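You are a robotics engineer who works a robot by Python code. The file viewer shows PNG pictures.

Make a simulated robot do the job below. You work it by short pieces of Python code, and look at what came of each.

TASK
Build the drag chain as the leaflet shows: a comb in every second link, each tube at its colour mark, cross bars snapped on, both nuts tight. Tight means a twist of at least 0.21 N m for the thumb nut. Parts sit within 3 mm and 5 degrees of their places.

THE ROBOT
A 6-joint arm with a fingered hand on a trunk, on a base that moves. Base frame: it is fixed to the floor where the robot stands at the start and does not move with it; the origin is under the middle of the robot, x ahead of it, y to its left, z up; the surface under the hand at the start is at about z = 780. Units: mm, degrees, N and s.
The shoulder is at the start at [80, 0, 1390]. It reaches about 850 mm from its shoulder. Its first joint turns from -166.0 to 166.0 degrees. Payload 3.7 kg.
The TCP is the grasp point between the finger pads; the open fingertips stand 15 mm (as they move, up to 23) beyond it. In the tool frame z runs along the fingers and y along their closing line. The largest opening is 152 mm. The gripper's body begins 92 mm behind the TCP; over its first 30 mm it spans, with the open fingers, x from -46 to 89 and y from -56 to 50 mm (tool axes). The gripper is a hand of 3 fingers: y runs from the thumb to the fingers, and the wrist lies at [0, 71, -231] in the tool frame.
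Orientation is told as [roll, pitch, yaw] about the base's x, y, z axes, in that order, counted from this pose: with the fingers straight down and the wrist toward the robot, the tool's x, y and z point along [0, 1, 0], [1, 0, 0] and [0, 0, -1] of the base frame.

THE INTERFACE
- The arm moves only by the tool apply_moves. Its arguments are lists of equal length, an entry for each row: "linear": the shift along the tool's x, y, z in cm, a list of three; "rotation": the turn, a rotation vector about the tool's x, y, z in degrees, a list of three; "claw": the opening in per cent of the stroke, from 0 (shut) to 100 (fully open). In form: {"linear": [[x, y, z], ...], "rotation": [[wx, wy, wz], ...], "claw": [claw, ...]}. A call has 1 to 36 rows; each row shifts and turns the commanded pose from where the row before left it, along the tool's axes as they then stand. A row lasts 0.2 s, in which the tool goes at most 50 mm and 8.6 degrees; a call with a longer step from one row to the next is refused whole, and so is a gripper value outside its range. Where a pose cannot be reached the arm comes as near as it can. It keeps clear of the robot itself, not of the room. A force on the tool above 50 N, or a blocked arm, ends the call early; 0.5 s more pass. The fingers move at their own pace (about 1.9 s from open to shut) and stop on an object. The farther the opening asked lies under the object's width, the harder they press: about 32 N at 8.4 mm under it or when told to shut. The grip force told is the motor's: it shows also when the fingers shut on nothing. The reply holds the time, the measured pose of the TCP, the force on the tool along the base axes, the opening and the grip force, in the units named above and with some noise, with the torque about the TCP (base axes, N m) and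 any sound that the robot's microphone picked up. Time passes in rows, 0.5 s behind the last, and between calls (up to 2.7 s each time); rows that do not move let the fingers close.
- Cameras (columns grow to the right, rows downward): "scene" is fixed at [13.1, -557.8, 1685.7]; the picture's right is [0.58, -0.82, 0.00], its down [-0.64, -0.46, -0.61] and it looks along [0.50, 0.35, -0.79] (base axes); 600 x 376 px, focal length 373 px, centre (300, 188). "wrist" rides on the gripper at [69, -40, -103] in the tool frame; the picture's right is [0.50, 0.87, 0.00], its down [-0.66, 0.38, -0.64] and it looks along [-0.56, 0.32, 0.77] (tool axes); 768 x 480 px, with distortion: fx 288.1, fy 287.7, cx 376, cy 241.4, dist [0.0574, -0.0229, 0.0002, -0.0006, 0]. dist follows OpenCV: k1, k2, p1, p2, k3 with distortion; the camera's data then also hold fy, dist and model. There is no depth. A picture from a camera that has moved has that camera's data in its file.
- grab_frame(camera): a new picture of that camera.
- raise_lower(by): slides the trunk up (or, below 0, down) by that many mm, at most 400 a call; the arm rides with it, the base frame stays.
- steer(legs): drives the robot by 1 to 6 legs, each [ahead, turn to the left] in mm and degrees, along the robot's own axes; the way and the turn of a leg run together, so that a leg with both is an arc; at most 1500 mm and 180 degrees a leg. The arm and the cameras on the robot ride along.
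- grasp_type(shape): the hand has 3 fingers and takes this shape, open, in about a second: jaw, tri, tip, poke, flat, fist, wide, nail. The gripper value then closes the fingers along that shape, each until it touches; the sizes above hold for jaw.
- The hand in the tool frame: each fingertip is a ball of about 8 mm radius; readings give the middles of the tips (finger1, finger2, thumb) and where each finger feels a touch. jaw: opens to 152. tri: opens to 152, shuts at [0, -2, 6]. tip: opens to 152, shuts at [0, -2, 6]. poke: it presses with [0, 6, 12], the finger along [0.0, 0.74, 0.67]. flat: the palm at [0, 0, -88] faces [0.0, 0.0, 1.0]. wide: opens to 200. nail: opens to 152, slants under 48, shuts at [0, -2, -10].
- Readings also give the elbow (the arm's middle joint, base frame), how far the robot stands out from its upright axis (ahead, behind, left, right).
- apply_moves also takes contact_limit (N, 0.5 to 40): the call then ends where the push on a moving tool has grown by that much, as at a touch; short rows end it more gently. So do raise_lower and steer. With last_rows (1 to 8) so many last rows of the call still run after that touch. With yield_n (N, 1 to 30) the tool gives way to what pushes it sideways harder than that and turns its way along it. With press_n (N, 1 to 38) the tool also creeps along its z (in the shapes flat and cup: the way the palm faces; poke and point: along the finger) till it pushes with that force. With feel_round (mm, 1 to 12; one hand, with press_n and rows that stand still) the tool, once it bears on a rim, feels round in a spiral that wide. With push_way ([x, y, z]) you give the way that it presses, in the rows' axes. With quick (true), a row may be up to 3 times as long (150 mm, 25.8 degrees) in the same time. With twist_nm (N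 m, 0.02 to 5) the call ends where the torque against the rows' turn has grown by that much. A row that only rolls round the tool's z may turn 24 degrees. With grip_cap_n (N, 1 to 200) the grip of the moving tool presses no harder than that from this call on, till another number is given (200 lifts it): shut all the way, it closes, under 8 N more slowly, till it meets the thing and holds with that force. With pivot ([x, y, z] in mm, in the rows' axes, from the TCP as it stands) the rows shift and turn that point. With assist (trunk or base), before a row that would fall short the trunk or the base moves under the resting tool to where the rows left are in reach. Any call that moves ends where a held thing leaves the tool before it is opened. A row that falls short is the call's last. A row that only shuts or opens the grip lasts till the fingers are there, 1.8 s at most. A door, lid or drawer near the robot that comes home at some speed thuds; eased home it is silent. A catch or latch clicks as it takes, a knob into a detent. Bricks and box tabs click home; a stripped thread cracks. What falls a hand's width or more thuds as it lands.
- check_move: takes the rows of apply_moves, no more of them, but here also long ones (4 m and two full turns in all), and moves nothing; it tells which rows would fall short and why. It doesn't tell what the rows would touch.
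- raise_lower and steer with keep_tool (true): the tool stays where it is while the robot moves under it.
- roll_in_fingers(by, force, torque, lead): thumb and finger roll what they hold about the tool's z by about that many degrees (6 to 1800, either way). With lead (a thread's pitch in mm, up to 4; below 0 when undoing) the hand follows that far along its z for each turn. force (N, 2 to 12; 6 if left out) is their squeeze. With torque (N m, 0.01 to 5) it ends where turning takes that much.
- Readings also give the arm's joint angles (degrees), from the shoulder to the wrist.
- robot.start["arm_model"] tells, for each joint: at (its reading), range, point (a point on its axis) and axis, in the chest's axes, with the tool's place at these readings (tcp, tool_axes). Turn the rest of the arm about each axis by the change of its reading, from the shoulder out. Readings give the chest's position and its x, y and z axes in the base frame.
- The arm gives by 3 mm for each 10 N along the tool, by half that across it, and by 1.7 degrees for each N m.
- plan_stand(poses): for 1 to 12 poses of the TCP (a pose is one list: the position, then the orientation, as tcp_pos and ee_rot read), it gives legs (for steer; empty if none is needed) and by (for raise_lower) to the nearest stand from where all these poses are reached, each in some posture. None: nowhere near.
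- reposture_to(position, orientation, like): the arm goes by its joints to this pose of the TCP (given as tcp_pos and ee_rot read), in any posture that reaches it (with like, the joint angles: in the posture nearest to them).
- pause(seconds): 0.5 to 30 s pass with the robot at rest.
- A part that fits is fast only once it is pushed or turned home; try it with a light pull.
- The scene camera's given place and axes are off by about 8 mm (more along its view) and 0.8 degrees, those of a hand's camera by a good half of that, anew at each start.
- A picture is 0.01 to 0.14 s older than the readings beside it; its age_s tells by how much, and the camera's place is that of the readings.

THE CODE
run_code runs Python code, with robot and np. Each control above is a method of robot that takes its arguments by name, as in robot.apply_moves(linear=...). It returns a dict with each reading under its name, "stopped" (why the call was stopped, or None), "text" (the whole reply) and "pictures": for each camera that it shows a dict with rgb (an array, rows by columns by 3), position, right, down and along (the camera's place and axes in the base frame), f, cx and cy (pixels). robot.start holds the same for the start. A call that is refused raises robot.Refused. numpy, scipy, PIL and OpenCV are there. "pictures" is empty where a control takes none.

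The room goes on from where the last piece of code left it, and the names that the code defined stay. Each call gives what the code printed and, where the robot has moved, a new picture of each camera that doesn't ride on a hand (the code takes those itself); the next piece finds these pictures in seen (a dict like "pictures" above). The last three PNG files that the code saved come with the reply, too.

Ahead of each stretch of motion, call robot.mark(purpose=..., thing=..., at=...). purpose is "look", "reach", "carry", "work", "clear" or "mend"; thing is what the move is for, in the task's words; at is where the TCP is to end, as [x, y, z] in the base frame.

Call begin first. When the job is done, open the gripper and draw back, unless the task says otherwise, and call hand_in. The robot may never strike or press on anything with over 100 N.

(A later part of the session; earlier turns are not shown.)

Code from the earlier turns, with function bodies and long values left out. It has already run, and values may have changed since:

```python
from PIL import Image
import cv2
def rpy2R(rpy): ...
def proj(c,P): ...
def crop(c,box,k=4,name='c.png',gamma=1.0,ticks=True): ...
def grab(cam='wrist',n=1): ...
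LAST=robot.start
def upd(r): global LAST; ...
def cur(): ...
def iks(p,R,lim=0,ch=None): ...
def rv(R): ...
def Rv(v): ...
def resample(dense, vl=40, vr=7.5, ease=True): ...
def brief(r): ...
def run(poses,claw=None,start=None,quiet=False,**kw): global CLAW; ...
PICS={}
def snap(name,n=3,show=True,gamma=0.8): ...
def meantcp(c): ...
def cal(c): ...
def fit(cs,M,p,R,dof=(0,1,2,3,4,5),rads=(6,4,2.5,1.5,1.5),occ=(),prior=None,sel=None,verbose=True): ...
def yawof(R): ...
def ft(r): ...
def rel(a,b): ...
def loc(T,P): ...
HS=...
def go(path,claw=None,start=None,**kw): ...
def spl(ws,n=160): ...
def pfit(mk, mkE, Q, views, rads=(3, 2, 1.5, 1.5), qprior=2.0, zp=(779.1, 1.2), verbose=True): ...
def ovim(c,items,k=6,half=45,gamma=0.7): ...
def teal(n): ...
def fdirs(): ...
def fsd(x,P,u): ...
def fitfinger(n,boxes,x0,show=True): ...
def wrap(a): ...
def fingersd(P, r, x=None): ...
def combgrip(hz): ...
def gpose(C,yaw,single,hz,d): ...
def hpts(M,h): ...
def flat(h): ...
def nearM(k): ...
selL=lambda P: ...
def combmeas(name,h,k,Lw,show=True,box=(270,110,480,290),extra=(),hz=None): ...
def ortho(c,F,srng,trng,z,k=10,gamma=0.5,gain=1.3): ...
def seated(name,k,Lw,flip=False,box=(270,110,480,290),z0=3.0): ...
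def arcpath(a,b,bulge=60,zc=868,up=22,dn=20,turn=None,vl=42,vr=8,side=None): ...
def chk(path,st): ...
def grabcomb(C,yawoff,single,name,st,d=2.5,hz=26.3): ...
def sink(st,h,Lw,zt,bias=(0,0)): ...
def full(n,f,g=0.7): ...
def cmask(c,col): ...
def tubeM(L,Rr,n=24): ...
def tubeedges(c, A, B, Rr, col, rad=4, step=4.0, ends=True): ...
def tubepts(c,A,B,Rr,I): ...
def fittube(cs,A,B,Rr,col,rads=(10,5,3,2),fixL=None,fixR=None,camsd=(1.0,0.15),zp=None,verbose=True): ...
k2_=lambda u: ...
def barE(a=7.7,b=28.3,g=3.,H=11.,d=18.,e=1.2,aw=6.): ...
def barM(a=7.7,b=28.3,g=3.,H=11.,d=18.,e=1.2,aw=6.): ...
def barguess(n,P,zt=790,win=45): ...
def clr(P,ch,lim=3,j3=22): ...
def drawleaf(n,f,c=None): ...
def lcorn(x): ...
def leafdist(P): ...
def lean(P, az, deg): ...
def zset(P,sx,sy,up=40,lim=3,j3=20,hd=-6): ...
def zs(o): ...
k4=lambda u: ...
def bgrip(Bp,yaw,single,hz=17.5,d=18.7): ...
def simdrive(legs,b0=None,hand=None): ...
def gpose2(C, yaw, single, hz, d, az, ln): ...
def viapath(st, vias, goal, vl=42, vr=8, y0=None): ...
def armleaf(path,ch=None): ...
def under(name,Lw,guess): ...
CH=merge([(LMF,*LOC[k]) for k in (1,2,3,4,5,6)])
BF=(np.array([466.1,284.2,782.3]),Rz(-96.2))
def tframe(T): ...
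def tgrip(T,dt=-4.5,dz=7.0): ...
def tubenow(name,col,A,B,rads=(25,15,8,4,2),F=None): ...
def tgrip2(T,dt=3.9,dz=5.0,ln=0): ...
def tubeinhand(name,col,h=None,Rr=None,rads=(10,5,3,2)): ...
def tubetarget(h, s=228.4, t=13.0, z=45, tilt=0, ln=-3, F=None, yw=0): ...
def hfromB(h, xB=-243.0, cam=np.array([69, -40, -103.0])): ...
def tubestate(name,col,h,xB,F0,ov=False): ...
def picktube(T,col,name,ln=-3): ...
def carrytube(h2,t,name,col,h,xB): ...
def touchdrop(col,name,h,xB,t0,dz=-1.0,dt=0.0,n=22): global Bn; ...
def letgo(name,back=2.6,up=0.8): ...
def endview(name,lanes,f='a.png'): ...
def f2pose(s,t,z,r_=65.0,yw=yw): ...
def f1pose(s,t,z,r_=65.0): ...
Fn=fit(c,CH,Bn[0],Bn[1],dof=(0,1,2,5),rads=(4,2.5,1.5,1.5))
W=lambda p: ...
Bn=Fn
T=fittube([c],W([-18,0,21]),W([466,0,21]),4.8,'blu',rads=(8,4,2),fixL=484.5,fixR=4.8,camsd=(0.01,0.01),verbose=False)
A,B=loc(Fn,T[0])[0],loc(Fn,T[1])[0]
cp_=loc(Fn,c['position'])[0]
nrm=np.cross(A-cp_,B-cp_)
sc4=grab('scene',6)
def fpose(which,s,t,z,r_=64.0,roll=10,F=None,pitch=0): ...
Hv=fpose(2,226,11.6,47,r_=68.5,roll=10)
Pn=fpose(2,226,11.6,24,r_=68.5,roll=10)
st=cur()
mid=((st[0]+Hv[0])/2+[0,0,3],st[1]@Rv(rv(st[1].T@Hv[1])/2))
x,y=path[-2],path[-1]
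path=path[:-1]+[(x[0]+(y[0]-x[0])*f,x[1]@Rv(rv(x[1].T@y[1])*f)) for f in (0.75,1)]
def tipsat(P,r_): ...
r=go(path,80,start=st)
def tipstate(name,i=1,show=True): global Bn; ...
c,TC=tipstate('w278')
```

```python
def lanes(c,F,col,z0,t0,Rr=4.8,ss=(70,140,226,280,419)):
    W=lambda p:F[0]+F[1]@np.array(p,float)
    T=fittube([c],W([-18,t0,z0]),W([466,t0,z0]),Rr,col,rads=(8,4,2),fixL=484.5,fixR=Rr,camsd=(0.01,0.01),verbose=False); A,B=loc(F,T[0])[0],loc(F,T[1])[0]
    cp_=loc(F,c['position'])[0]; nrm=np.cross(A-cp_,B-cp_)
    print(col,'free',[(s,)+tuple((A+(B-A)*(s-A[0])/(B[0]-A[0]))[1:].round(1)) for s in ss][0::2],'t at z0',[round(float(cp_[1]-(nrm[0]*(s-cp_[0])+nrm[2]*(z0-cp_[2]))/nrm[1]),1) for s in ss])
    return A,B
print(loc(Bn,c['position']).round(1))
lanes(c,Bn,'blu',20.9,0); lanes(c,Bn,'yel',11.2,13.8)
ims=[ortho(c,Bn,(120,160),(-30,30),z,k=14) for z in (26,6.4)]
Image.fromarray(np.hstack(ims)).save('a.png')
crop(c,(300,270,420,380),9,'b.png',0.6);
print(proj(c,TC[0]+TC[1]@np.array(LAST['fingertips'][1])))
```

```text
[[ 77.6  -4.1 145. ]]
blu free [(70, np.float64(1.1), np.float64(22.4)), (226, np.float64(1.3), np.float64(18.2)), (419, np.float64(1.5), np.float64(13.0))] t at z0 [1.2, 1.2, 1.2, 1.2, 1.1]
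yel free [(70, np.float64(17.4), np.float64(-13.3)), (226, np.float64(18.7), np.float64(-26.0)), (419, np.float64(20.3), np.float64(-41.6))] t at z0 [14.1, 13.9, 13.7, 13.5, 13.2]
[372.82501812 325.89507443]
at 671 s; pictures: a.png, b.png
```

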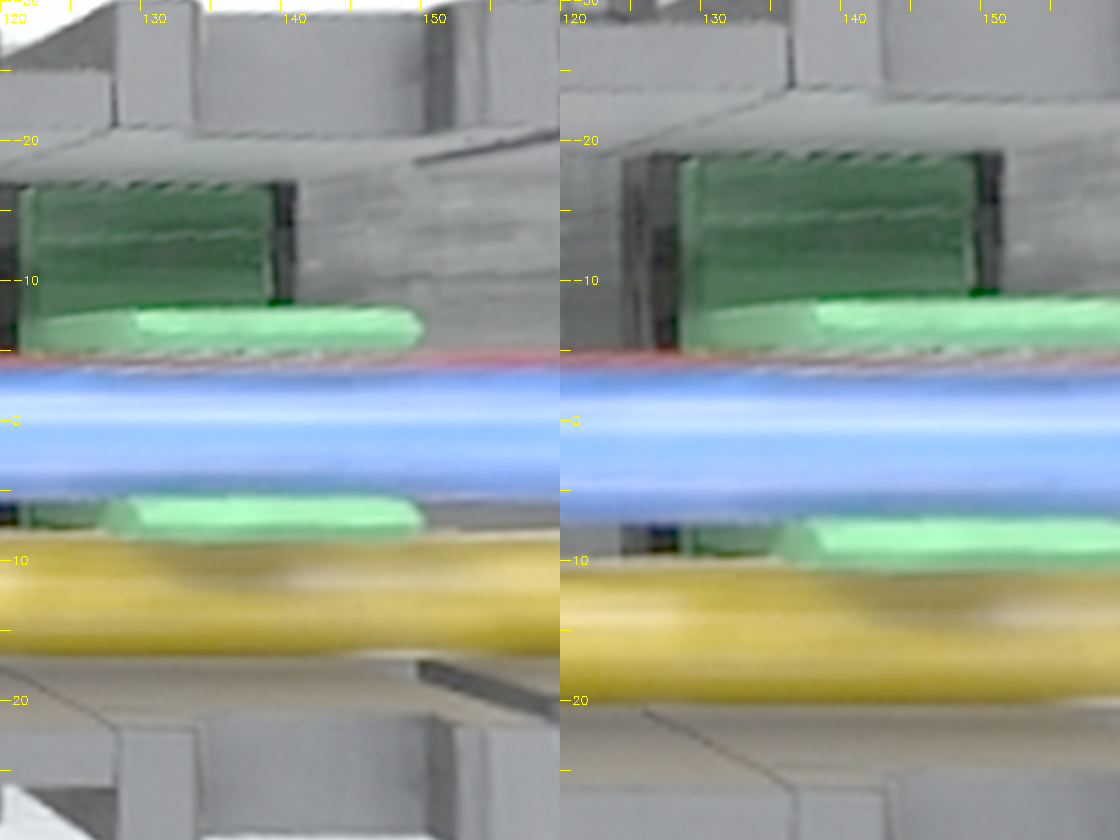

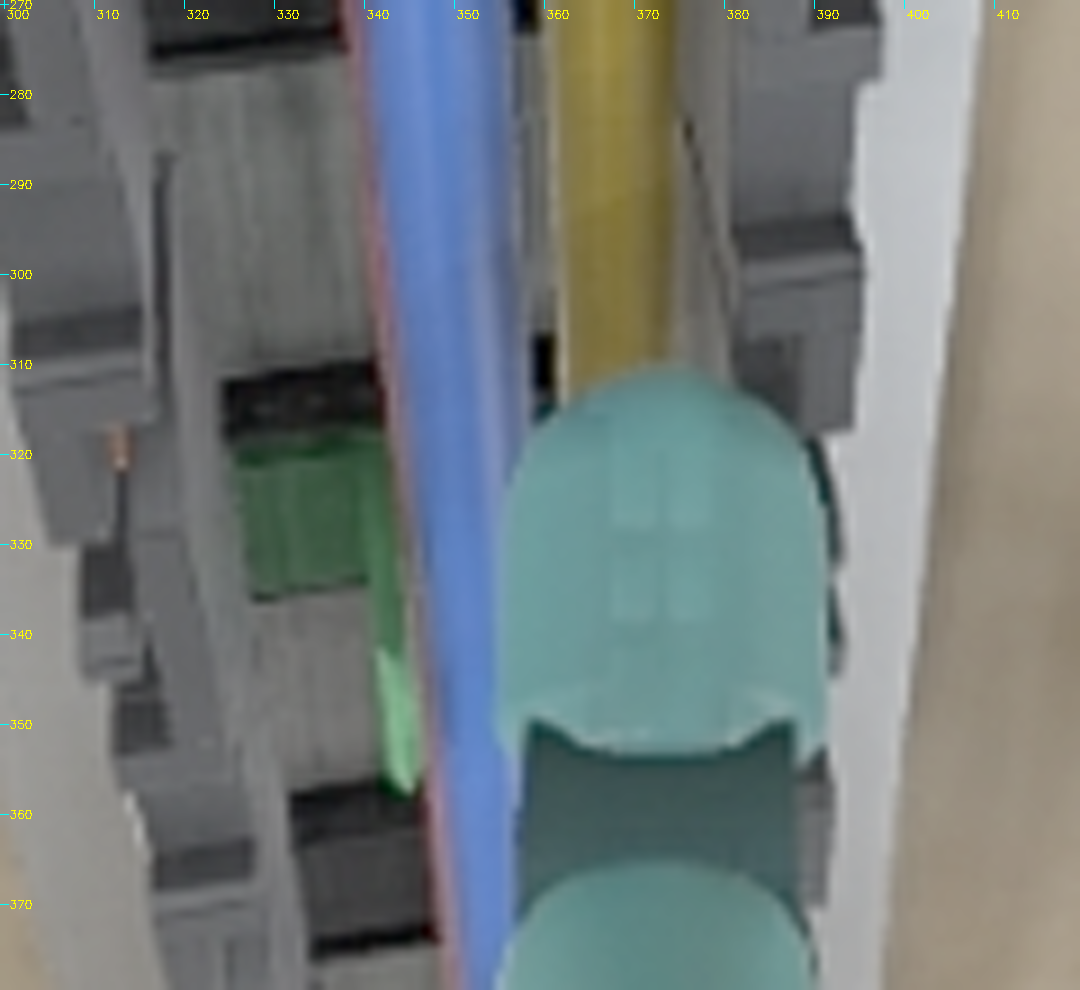

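```python
sv=Bn[1][:,0]; tv=Bn[1][:,1]
st=cur(); zs=[4,9,13,15.5,17,18.2,19.4,20.4,21.4,22.2,23.0,23.8]
path=[(st[0]-np.array([0,0,z])-tv*0.2*min(1,z/9),st[1]) for z in zs]
r=run(path,80,start=st,contact_limit=3); ft(r)
r=upd(robot.pause(seconds=0.5)); brief(r); ft(r)
c,TC=tipstate('w279',show=False); lanes(c,Bn,'blu',20.9,0); crop(c,(280,130,460,400),5,'b.png',0.6);
```

```text
time_s: 673.4 | tcp_pos: [461.5, 125.8, 816.4] | ee_rot: [5.0, -8.6, -36.3] | force: [0.5, 0.8, 1.3] | ft_torque: [-0.03, 0.04, 0.0] | opening: 119.6 | grasp_force: 0.0 | joint angles: [-78.0, 18.2, 0.0, 59.7, 31.1, -66.6, 96.1] {'stopped': "stopped in row 9: the force on the tool changed by as much as was asked; the commanded pose now lies on the row's line, as far along as the tool got", 'touch': [None, [-61.5, 34.9, 12.6], None], "joints allow a turn about the tool's z of": [50.0, -50.0], 'stops so far': 1, 'stopped in row 9': "the force on the tool changed by as much as was asked; the commanded pose now lies on the row's line, as far along as the tool got"}
   err [ 2.9 -0.1  4.9] [-0.02  0.14  0.18]
  tips [[58.6, 34.1, 6.8], [-59.8, 35.0, 6.5], [0.6, -69.5, 5.4]] touch [None, [-61.5, 34.9, 12.6], None] grip 0.0 open 119.6
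time_s: 673.9 | tcp_pos: [461.5, 125.8, 816.4] | ee_rot: [5.0, -8.6, -36.3] | force: [-0.7, -0.2, -0.1] | ft_torque: [-0.06, 0.02, 0.0] | opening: 119.6 | grasp_force: 0.0 | joint angles: [-78.0, 18.2, 0.0, 59.8, 31.1, -66.6, 96.1] {'mean force': [-0.32, 0.23, 0.58], 'touch': [None, [-61.6, 35.6, 12.3], None], 'stops so far': 1}
  tips [[58.6, 34.1, 6.8], [-59.8, 35.0, 6.5], [0.6, -69.5, 5.4]] touch [None, [-61.6, 35.6, 12.3], None] grip 0.0 open 119.6
frame [-0.2  0.1  0.7] [0.   0.   0.12] tips [[124.5, 71.4, 36.4], [227.5, 13.8, 26.6], [123.0, -45.8, 17.2]]
touch [None, [229.3, 14.5, 20.8], None]
blu free [(70, np.float64(1.4), np.float64(21.0)), (226, np.float64(1.1), np.float64(19.6)), (419, np.float64(0.7), np.float64(17.9))] t at z0 [1.4, 1.3, 1.0, 0.9, 0.6]
at 674 s; pictures: scene, b.png
```

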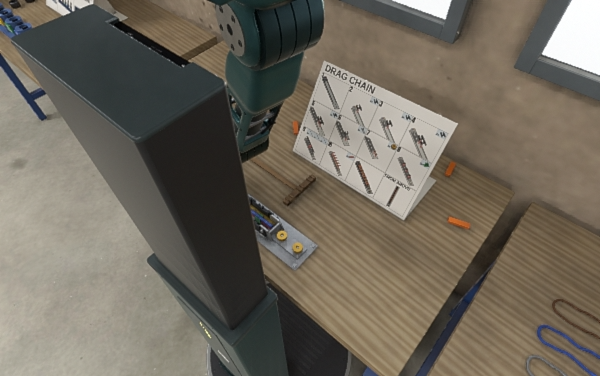

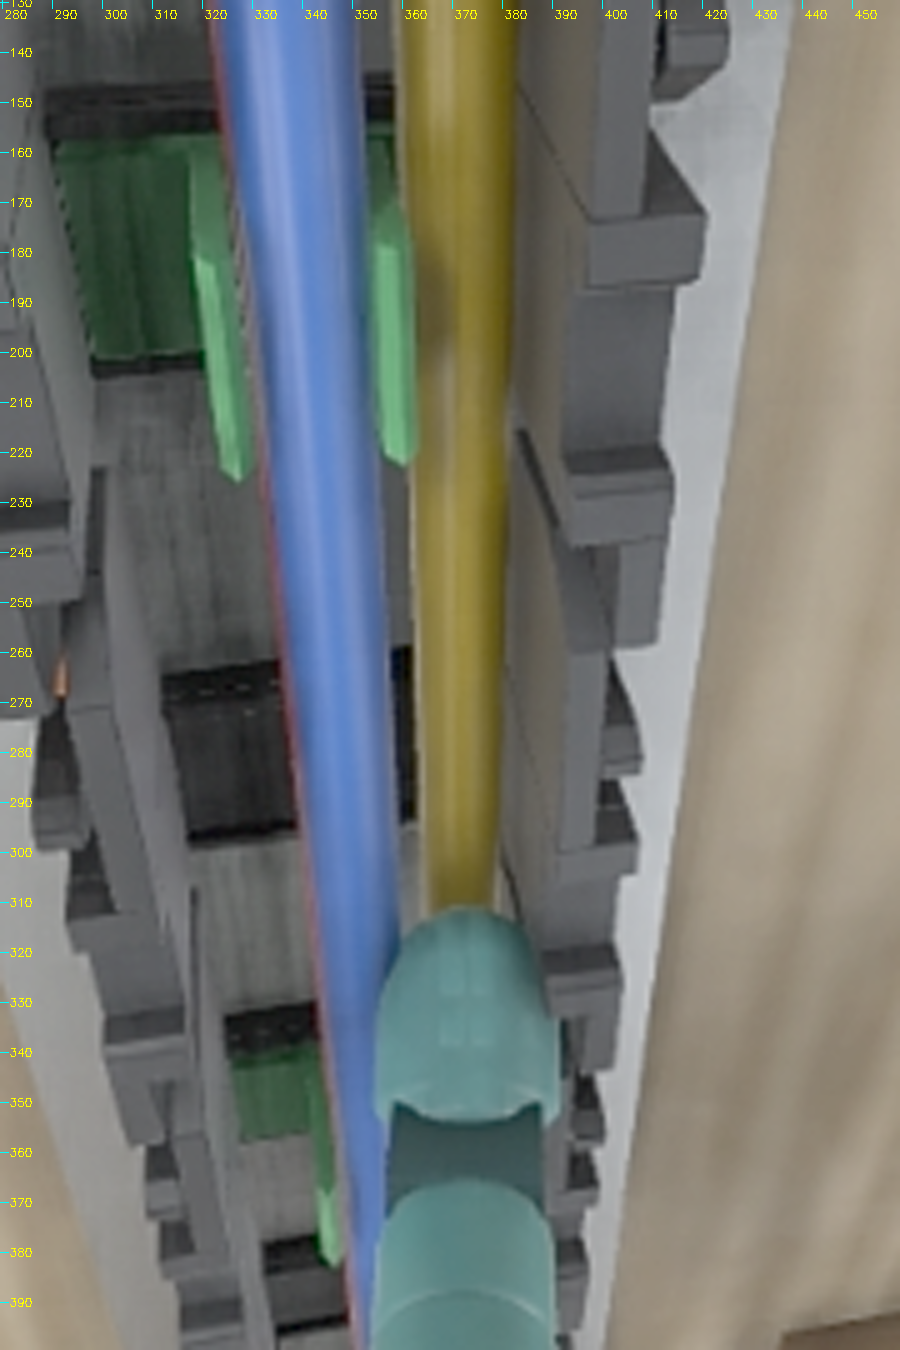

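```python
def frameof(n):
    c=cal(n); return c,fit(c,CH,Bn[0],Bn[1],dof=(0,1,2,5),rads=(4,2.5,1.5,1.5),verbose=False)
def railcam(n):
    c,F=frameof(n); c=dict(c); c['position']=loc(F,c['position'])[0]
    for k in ('right','down','along'): c[k]=F[1].T@c[k]
    return c
RC={n:railcam(n) for n in ('w264','w270','w277','w278','w279','w266')}
I3=(np.zeros(3),np.eye(3))
def mark3(c,pts,box,k):
    im=crop(c,box,k,None,0.6)
    for P,col in pts:
        for q in (proj(c,np.array(P,float).reshape(-1,3))-box[:2]+.5)*k: cv2.circle(im,tuple(q.round().astype(int).tolist()),1,col,-1)
    return im
def sil(c,t,z,Rr=4.75,s0=0,s1=465):
    A,B=np.array([s0,t,z]),np.array([s1,t,z]); I=np.array([(l,sg,0.) for l in np.linspace(0,1,120) for sg in (-1,1)]); return tubepts(c,A,B,Rr,I)[0]
c=RC['w277']; im1=mark3(c,[(sil(c,13.9,11.2),(255,0,0)),(sil(c,1.2,20.9),(0,255,255)),(sil(c,-0.2,11.2),(255,255,255))],(330,90,520,220),7)
Image.fromarray(im1).save('a.png')
c=RC['w264']; im1=mark3(c,[(sil(c,13.9,11.2),(255,0,0))],(330,0,530,230),4)
c=RC['w270']; im2=mark3(c,[(sil(c,13.9,11.2),(255,0,0)),(sil(c,0,11.2),(255,255,255))],(330,0,560,230),4)
Image.fromarray(np.hstack([im1,im2])).save('b.png')
print(LAST['text'])
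```

```text
time_s: 673.9
tcp_pos: [461.5, 125.8, 816.4]
ee_rot: [5.0, -8.6, -36.3]
force: [-0.7, -0.2, -0.1]
mean force: [-0.32, 0.23, 0.58]
ft_torque: [-0.06, 0.02, 0.0]
opening: 119.6
grasp_force: 0.0
shape: tip
fingertips: [[58.6, 34.1, 6.8], [-59.8, 35.0, 6.5], [0.6, -69.5, 5.4]]
touch: [-, [-61.6, 35.6, 12.3], -]
joint angles: [-78.0, 18.2, 0.0, 59.8, 31.1, -66.6, 96.1]
elbow: [398.7, -147.6, 1144.3]
trunk travel left (down, up): [-816.0, 24.0]
robot x, y, heading: [275.8, -267.6, -6.5]
stands out: [268.0, 268.0, 525.0, 304.0]
chest position: [276.0, -269.1, 1454.9]
chest axes: [[0.9938, -0.111, 0.0001], [0.111, 0.9938, -0.0001], [-0.0001, 0.0001, 1.0]]
stops so far: 1
at 674 s; pictures: a.png, b.png
```

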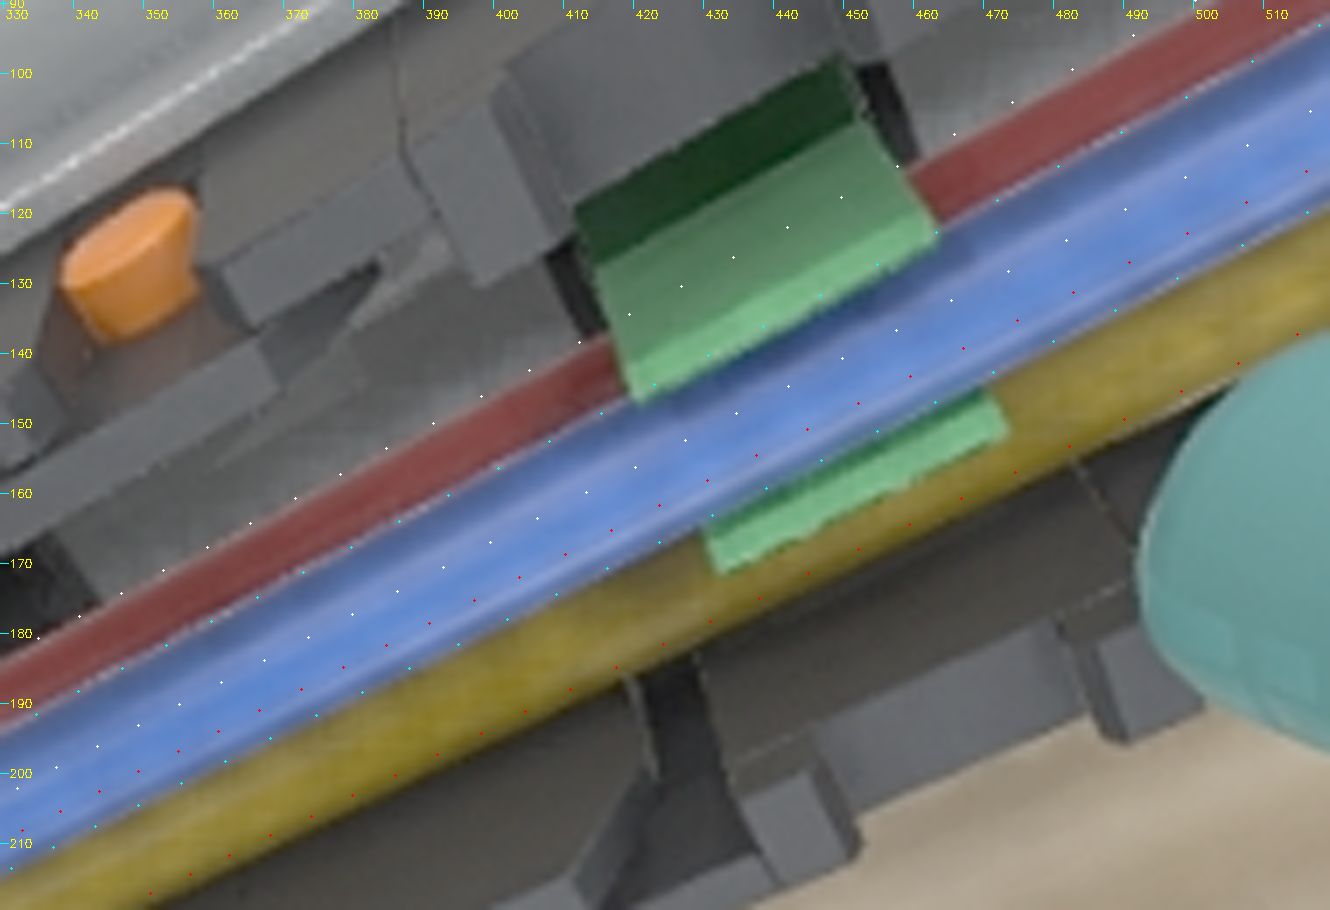

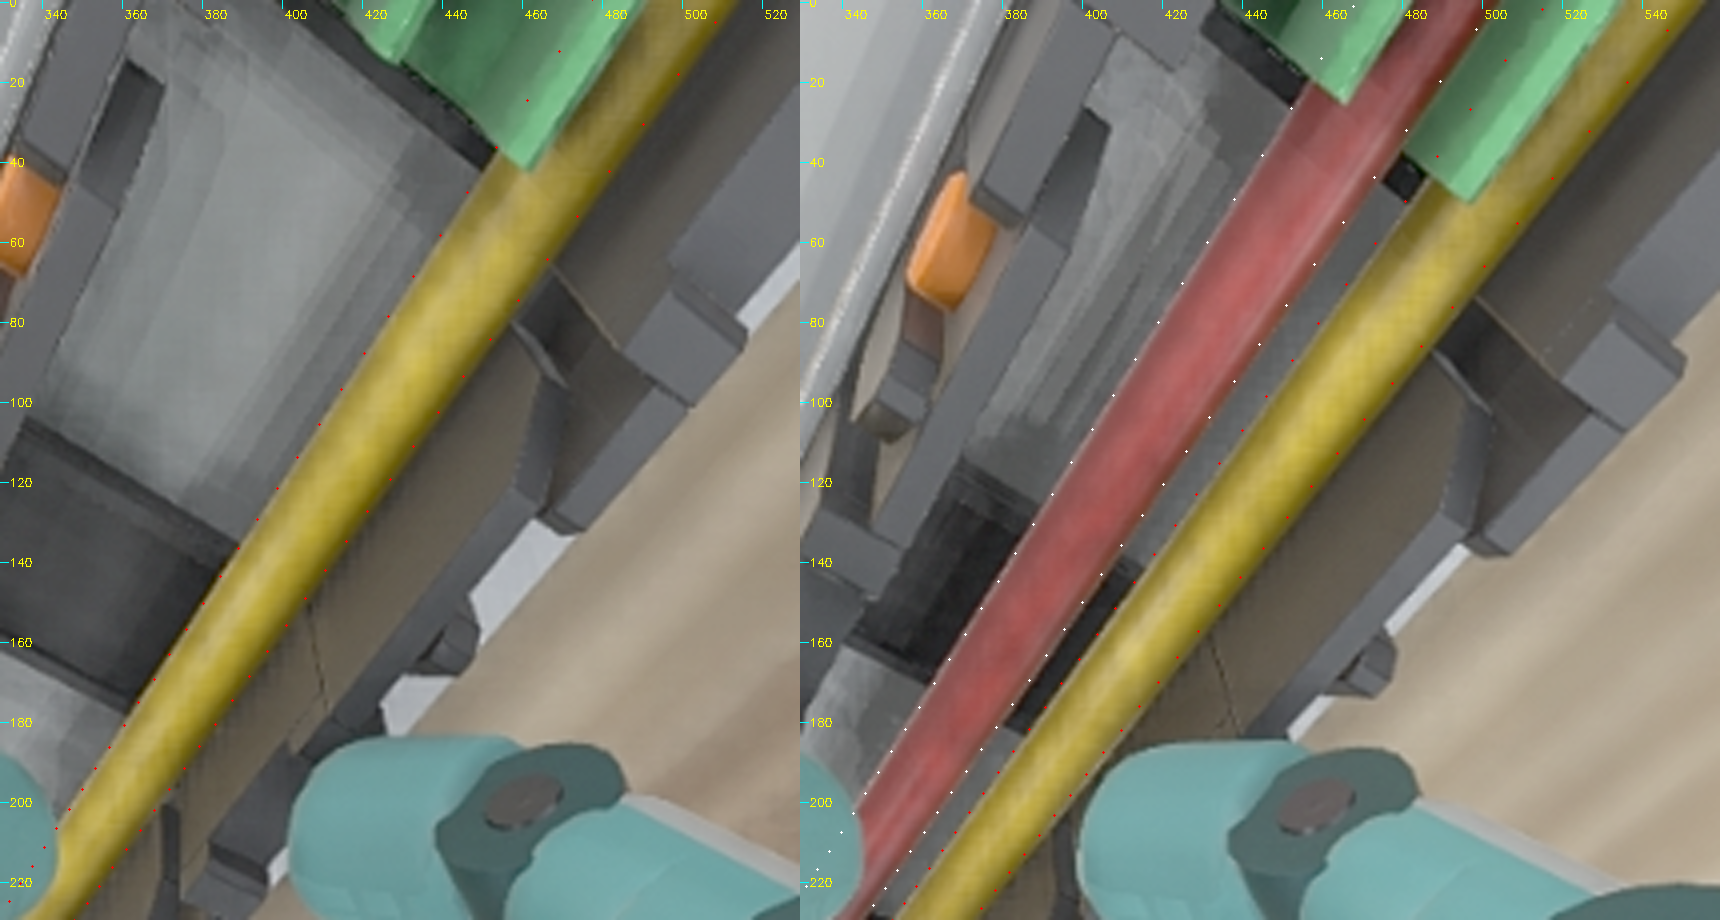

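```python
st=cur()
path=[(st[0]-tv*0.6*i,st[1]) for i in range(1,7)]
r=run(path,80,start=st,contact_limit=2.5); ft(r)
r=upd(robot.pause(seconds=0.5)); brief(r); ft(r)
c,TC=tipstate('w280',show=False); lanes(c,Bn,'blu',20.9,0); crop(c,(280,130,460,400),5,'b.png',0.6);
```

```text
time_s: 675.3 | tcp_pos: [457.7, 127.9, 815.9] | ee_rot: [5.2, -8.7, -36.2] | force: [1.6, 0.3, 0.7] | ft_torque: [0.01, 0.0, 0.12] | opening: 120.1 | grasp_force: 0.2 | joint angles: [-78.4, 18.1, 0.0, 59.9, 31.0, -66.4, 96.3] {'touch': [None, [-63.2, 29.1, 8.4], None], "joints allow a turn about the tool's z of": [50.0, -50.0], 'stops so far': 1}
   err [-0.2  1.7 -0.5] [ 0.1  -0.2   0.13]
  tips [[58.6, 34.1, 6.8], [-59.8, 35.0, 6.5], [0.6, -69.5, 5.4]] touch [None, [-63.2, 29.1, 8.4], None] grip 0.2 open 120.1
time_s: 675.8 | tcp_pos: [457.5, 127.5, 815.8] | ee_rot: [5.2, -8.7, -36.2] | force: [1.0, 0.8, 0.7] | ft_torque: [-0.05, 0.0, 0.14] | opening: 120.0 | grasp_force: 0.1 | joint angles: [-78.4, 18.0, 0.0, 60.0, 31.0, -66.4, 96.3] {'mean force': [1.71, -0.08, 0.53], 'touch': [None, [-63.0, 29.4, 7.6], None], 'stops so far': 1}
  tips [[58.6, 34.1, 6.8], [-59.8, 35.0, 6.5], [0.6, -69.5, 5.4]] touch [None, [-63.0, 29.4, 7.6], None] grip 0.1 open 120.0
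frame [-0.4  0.1 -0.6] [ 0.    0.   -0.02] tips [[123.3, 68.0, 36.9], [226.7, 11.1, 26.9], [122.5, -49.2, 17.5]]
touch [None, [226.7, 4.9, 24.7], None]
blu free [(70, np.float64(-0.4), np.float64(24.1)), (226, np.float64(-0.8), np.float64(23.6)), (419, np.float64(-1.2), np.float64(23.0))] t at z0 [-0.2, -0.4, -0.6, -0.8, -1.1]
at 676 s; pictures: scene, b.png
```

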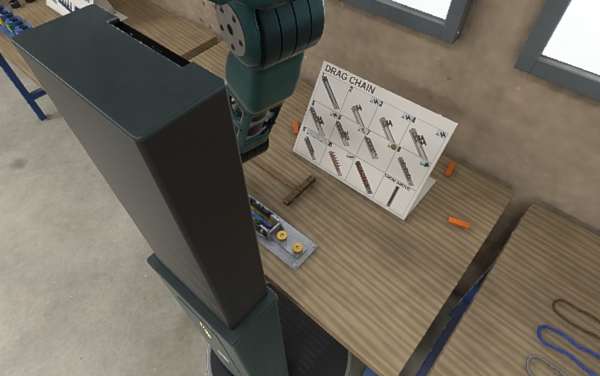

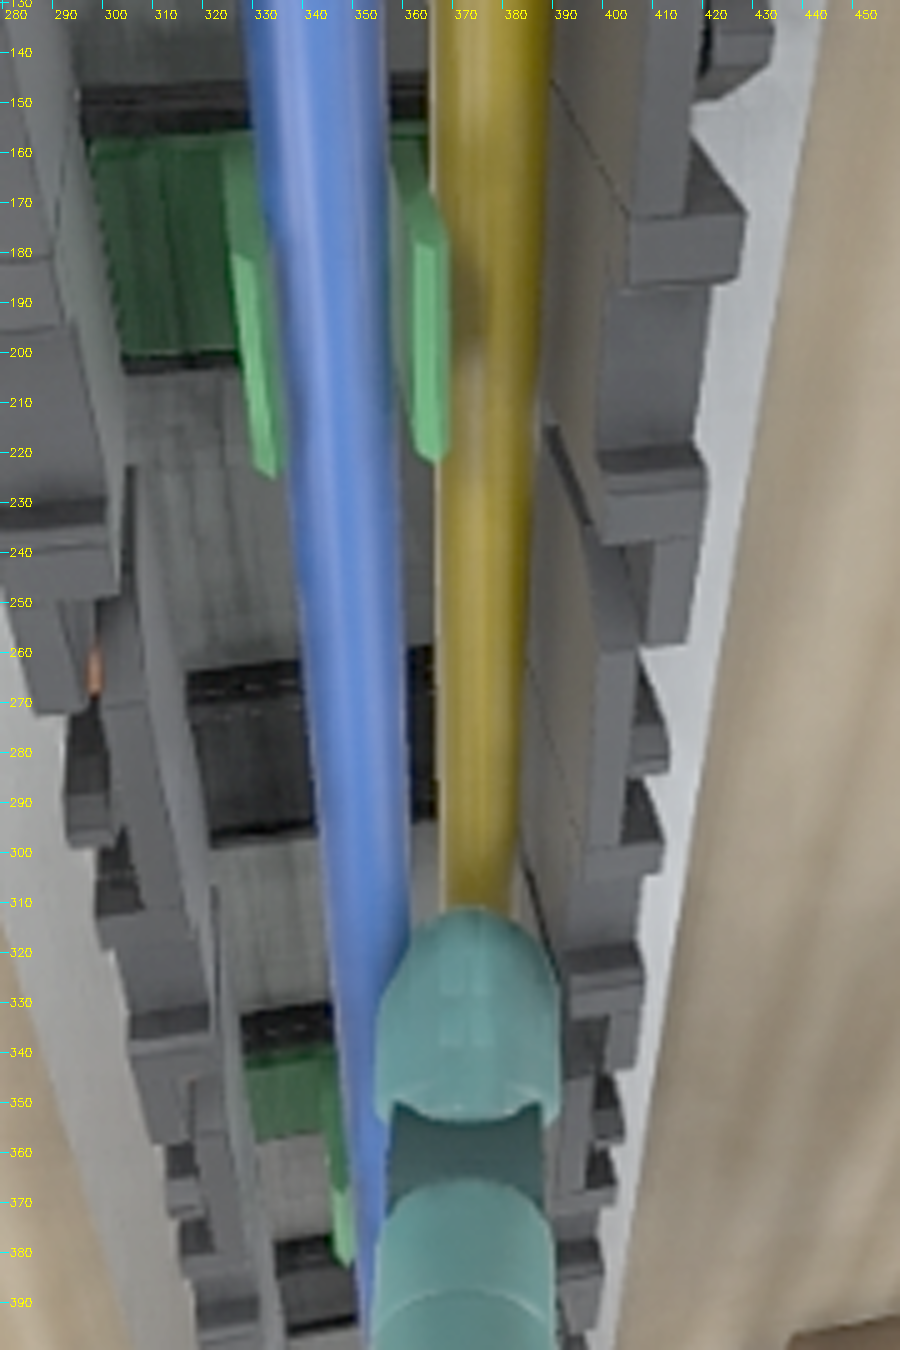

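```python
st=cur(); tipT=np.array(LAST['fingertips'][1]); tip0=st[0]+st[1]@tipT; zv=np.array([0,0,1.])
def tippose(dt,dz,droll,st=st,tip0=tip0):
    R=Rv(sv*droll)@st[1]; return tip0+tv*dt+zv*dz-R@tipT,R
key=np.array([[0,0,0],[-0.35,2.7,-7.5],[-0.9,5.4,-15],[-1.5,7.2,-17.5],[-2.3,8.9,-20]])
u=np.r_[0,np.cumsum(np.linalg.norm(np.diff(key[:,:2],axis=0),axis=1))]
path=[st,st]+[tippose(*[np.interp(x,u,key[:,j]) for j in range(3)]) for x in np.linspace(0,u[-1],15)[1:]]
print(chk(path,st)); print(chk([tippose(-20,15,-30)],st))
pw=st[1].T@(-tv*np.cos(np.radians(28))-zv*np.sin(np.radians(28)))
r=run(path,80,start=st,press_n=2.3,push_way=pw.round(4).tolist()); ft(r); print(r['text'][-300:])
c,TC=tipstate('w281',show=True); lanes(c,Bn,'blu',26,0); crop(c,(280,100,460,400),4,'b.png',0.6);
```

```text
every row is in reach
every row is in reach
time_s: 679.5 | tcp_pos: [454.1, 127.0, 823.7] | ee_rot: [-5.1, 8.5, -36.7] | force: [1.0, 0.1, 0.4] | ft_torque: [-0.06, -0.02, 0.1] | opening: 121.2 | grasp_force: 0.0 | joint angles: [-67.9, 24.5, 0.0, 46.4, 50.9, -75.2, 83.9] {'touch': [None, [-64.4, 33.2, 14.2], None], "joints allow a turn about the tool's z of": [70.0, -20.0], 'stops so far': 1}
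   err [-3.4 -0.5 -1.3] [-0.38  0.07 -0.45]
  tips [[58.6, 34.1, 6.8], [-59.8, 35.0, 6.5], [0.6, -69.5, 5.4]] touch [None, [-64.4, 33.2, 14.2], None] grip 0.0 open 121.2
ol's z of: [70.0, -20.0]
trunk travel left (down, up): [-816.0, 24.0]
robot x, y, heading: [275.8, -267.6, -6.5]
stands out: [296.0, 268.0, 525.0, 304.0]
chest position: [276.4, -269.1, 1454.9]
chest axes: [[0.9938, -0.1109, -0.0002], [0.1109, 0.9938, -0.0001], [0.0002, 0.0001, 1.0]]
stops so far: 1
frame [ 0.1 -0.3 -1.1] [ 0.    0.   -0.23] tips [[124.0, 62.8, 25.1], [227.0, 5.4, 35.5], [122.5, -53.9, 46.8]]
touch [None, [230.1, 0.3, 28.6], None]
blu free [(70, np.float64(-2.5), np.float64(24.5)), (226, np.float64(-6.3), np.float64(29.4)), (419, np.float64(-11.1), np.float64(35.5))] t at z0 [-2.1, -4.4, -7.1, -8.9, -13.3]
at 679 s; pictures: scene, w281.png, b.png
```

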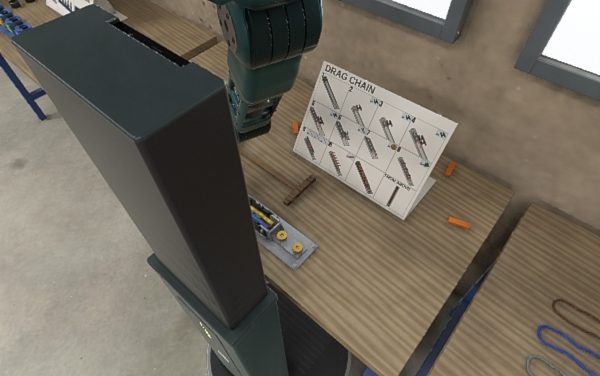

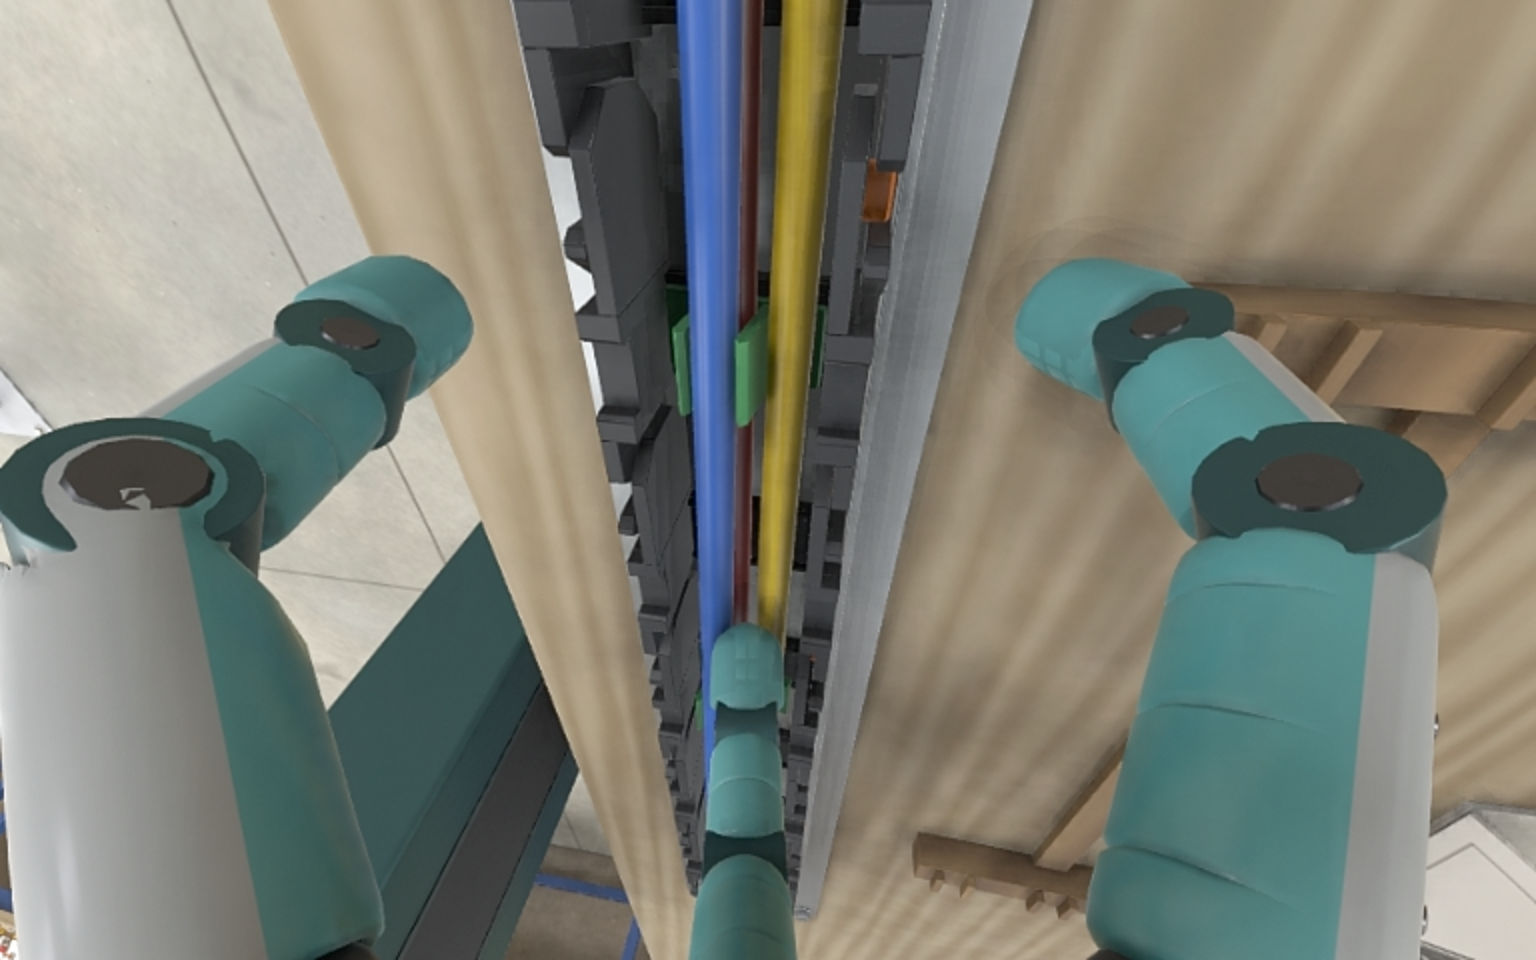

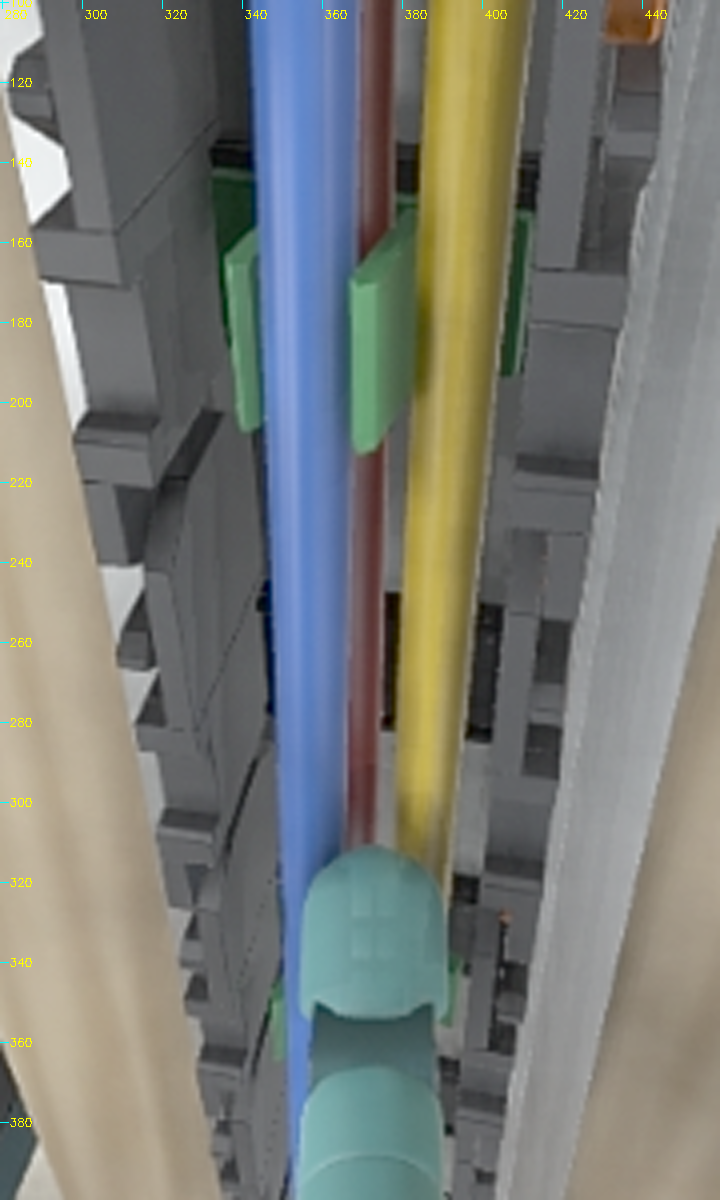

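```python
sc4=grab('scene',8); crop(sc4,(240,190,290,243),18,'sc.png',0.8)
print(loc(Bn,c['position']).round(1))
crop(c,(320,310,430,460),7,'b.png',0.55)
A,B=lanes(c,Bn,'blu',25,-5); lanes(c,Bn,'yel',16,12)
rc=railcam('w281')
for ang in (0,5,10,15): pass
def combpts(s,ang,t0=-20.1):
    P=np.array([[ds,t,z] for ds in (-9.8,9.8) for t,z in ((-6.75,27.3),(6.75,27.3),(19.2,6.4),(-19.2,6.4))]); P=P-[0,-19.2,3]
    return (P@Rv([ang,0,0]).T)+[s,t0,3]
im=mark3(rc,[(combpts(139.9,a),col) for a,col in ((0,(255,255,255)),(5,(255,255,0)),(10,(255,0,0)),(15,(255,0,255)))],(320,135,425,225),10); Image.fromarray(im).save('a.png')
```

```text
[[ 77.9  23.1 134.1]]
blu free [(70, np.float64(-2.4), np.float64(24.7)), (226, np.float64(-6.4), np.float64(29.1)), (419, np.float64(-11.3), np.float64(34.6))] t at z0 [-2.4, -4.6, -7.4, -9.1, -13.6]
yel free [(70, np.float64(9.4), np.float64(-2.7)), (226, np.float64(8.9), np.float64(14.6)), (419, np.float64(8.3), np.float64(36.0))] t at z0 [11.3, 10.3, 9.1, 8.3, 6.3]
at 679 s; pictures: sc.png, b.png, a.png
```

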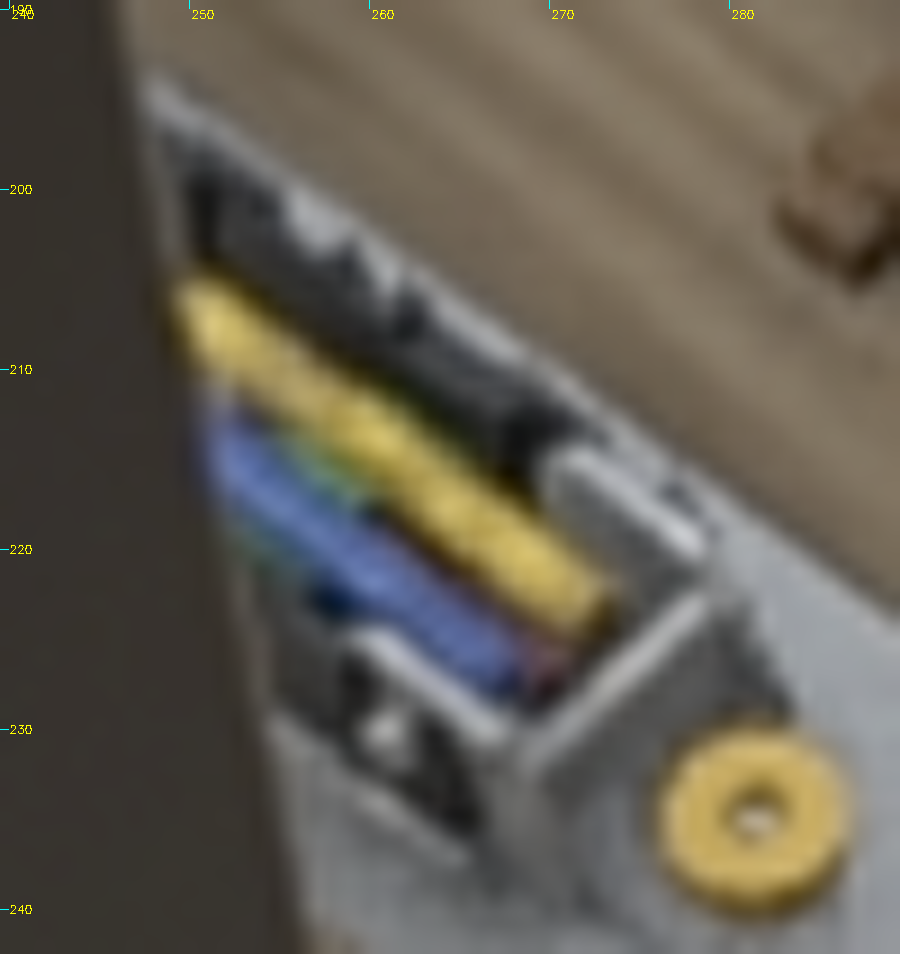

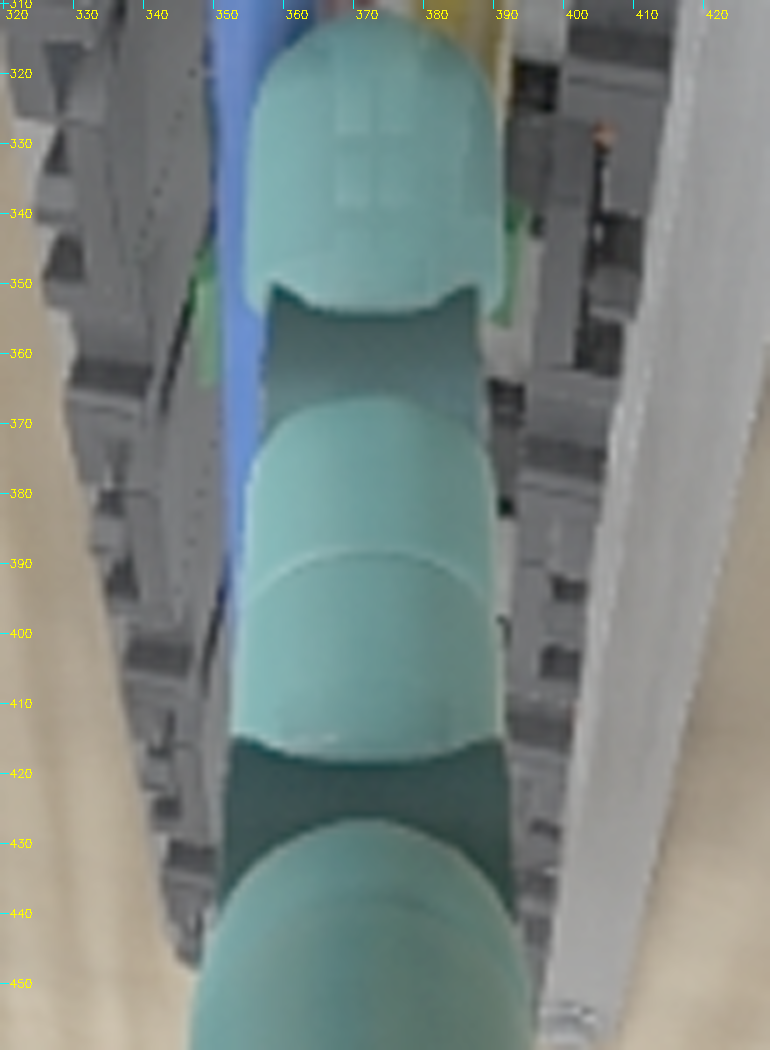

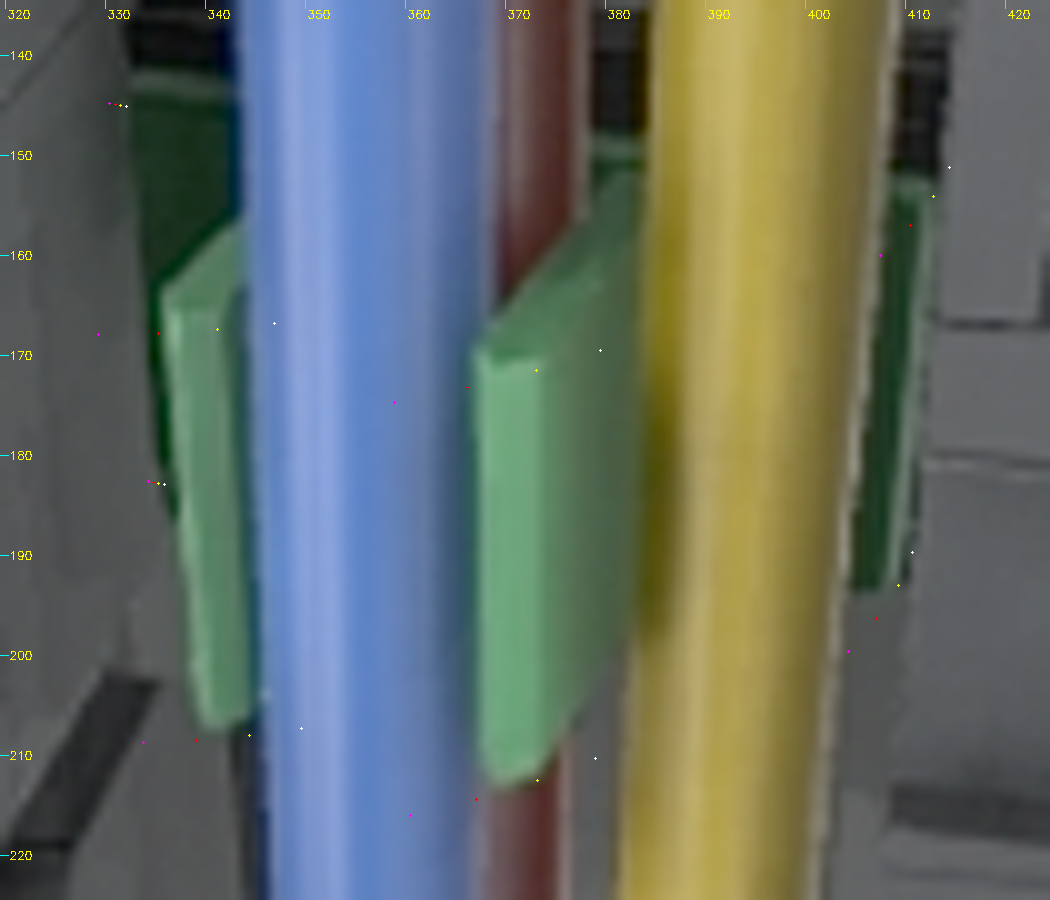

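```python
st=cur(); tip0=st[0]+st[1]@tipT
def tippath(key,n,st,tip0):
    key=np.array(key,float); u=np.r_[0,np.cumsum(np.linalg.norm(np.diff(key[:,:2],axis=0),axis=1))]
    return [tippose(*[np.interp(x,u,key[:,j]) for j in range(3)],st=st,tip0=tip0) for x in np.linspace(0,u[-1],n+1)[1:]]
path=tippath([[0,0,0],[-1.0,3.5,0],[-2.8,6.4,0],[-3.8,7.5,0]],13,st,tip0)
pw=st[1].T@(-tv*np.cos(np.radians(42))-zv*np.sin(np.radians(42)))
r=run(path,80,start=st,press_n=1.7,push_way=pw.round(4).tolist()); ft(r)
c,TC=tipstate('w282',show=False); lanes(c,Bn,'blu',30,-6); crop(c,(280,0,460,420),3,'b.png',0.6)
sc4=grab('scene',8); crop(sc4,(240,190,290,243),18,'sc.png',0.8)
rc=railcam('w282'); im=mark3(rc,[(combpts(139.9,a),col) for a,col in ((0,(255,255,255)),(5,(255,255,0)),(10,(255,0,0)),(15,(255,0,255)))],(325,125,435,215),10); Image.fromarray(im).save('a.png')
```

```text
time_s: 682.5 | tcp_pos: [451.0, 127.5, 831.9] | ee_rot: [-4.9, 8.4, -36.6] | force: [3.1, 0.5, 2.7] | ft_torque: [-0.14, -0.03, 0.23] | opening: 121.5 | grasp_force: 0.0 | joint angles: [-68.4, 23.4, 0.0, 50.4, 50.2, -76.8, 86.4] {'touch': [None, [-66.3, 31.5, 14.9], None], "joints allow a turn about the tool's z of": [60.0, -30.0], 'stops so far': 1}
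   err [0.7 0.1 0.7] [ 0.1  -0.2   0.07]
  tips [[58.6, 34.1, 6.8], [-59.8, 35.0, 6.5], [0.6, -69.5, 5.4]] touch [None, [-66.3, 31.5, 14.9], None] grip 0.0 open 121.5
frame [ 0.7 -1.  -1.1] [ 0.    0.   -0.28] tips [[123.3, 60.5, 33.8], [226.5, 3.5, 44.1], [122.2, -56.3, 55.3]]
touch [None, [230.4, -4.1, 36.9], None]
blu free [(70, np.float64(-1.8), np.float64(32.0)), (226, np.float64(-7.1), np.float64(35.4)), (419, np.float64(-13.5), np.float64(39.6))] t at z0 [-2.2, -4.9, -8.1, -10.2, -15.5]
at 683 s; pictures: scene, b.png, sc.png, a.png
```

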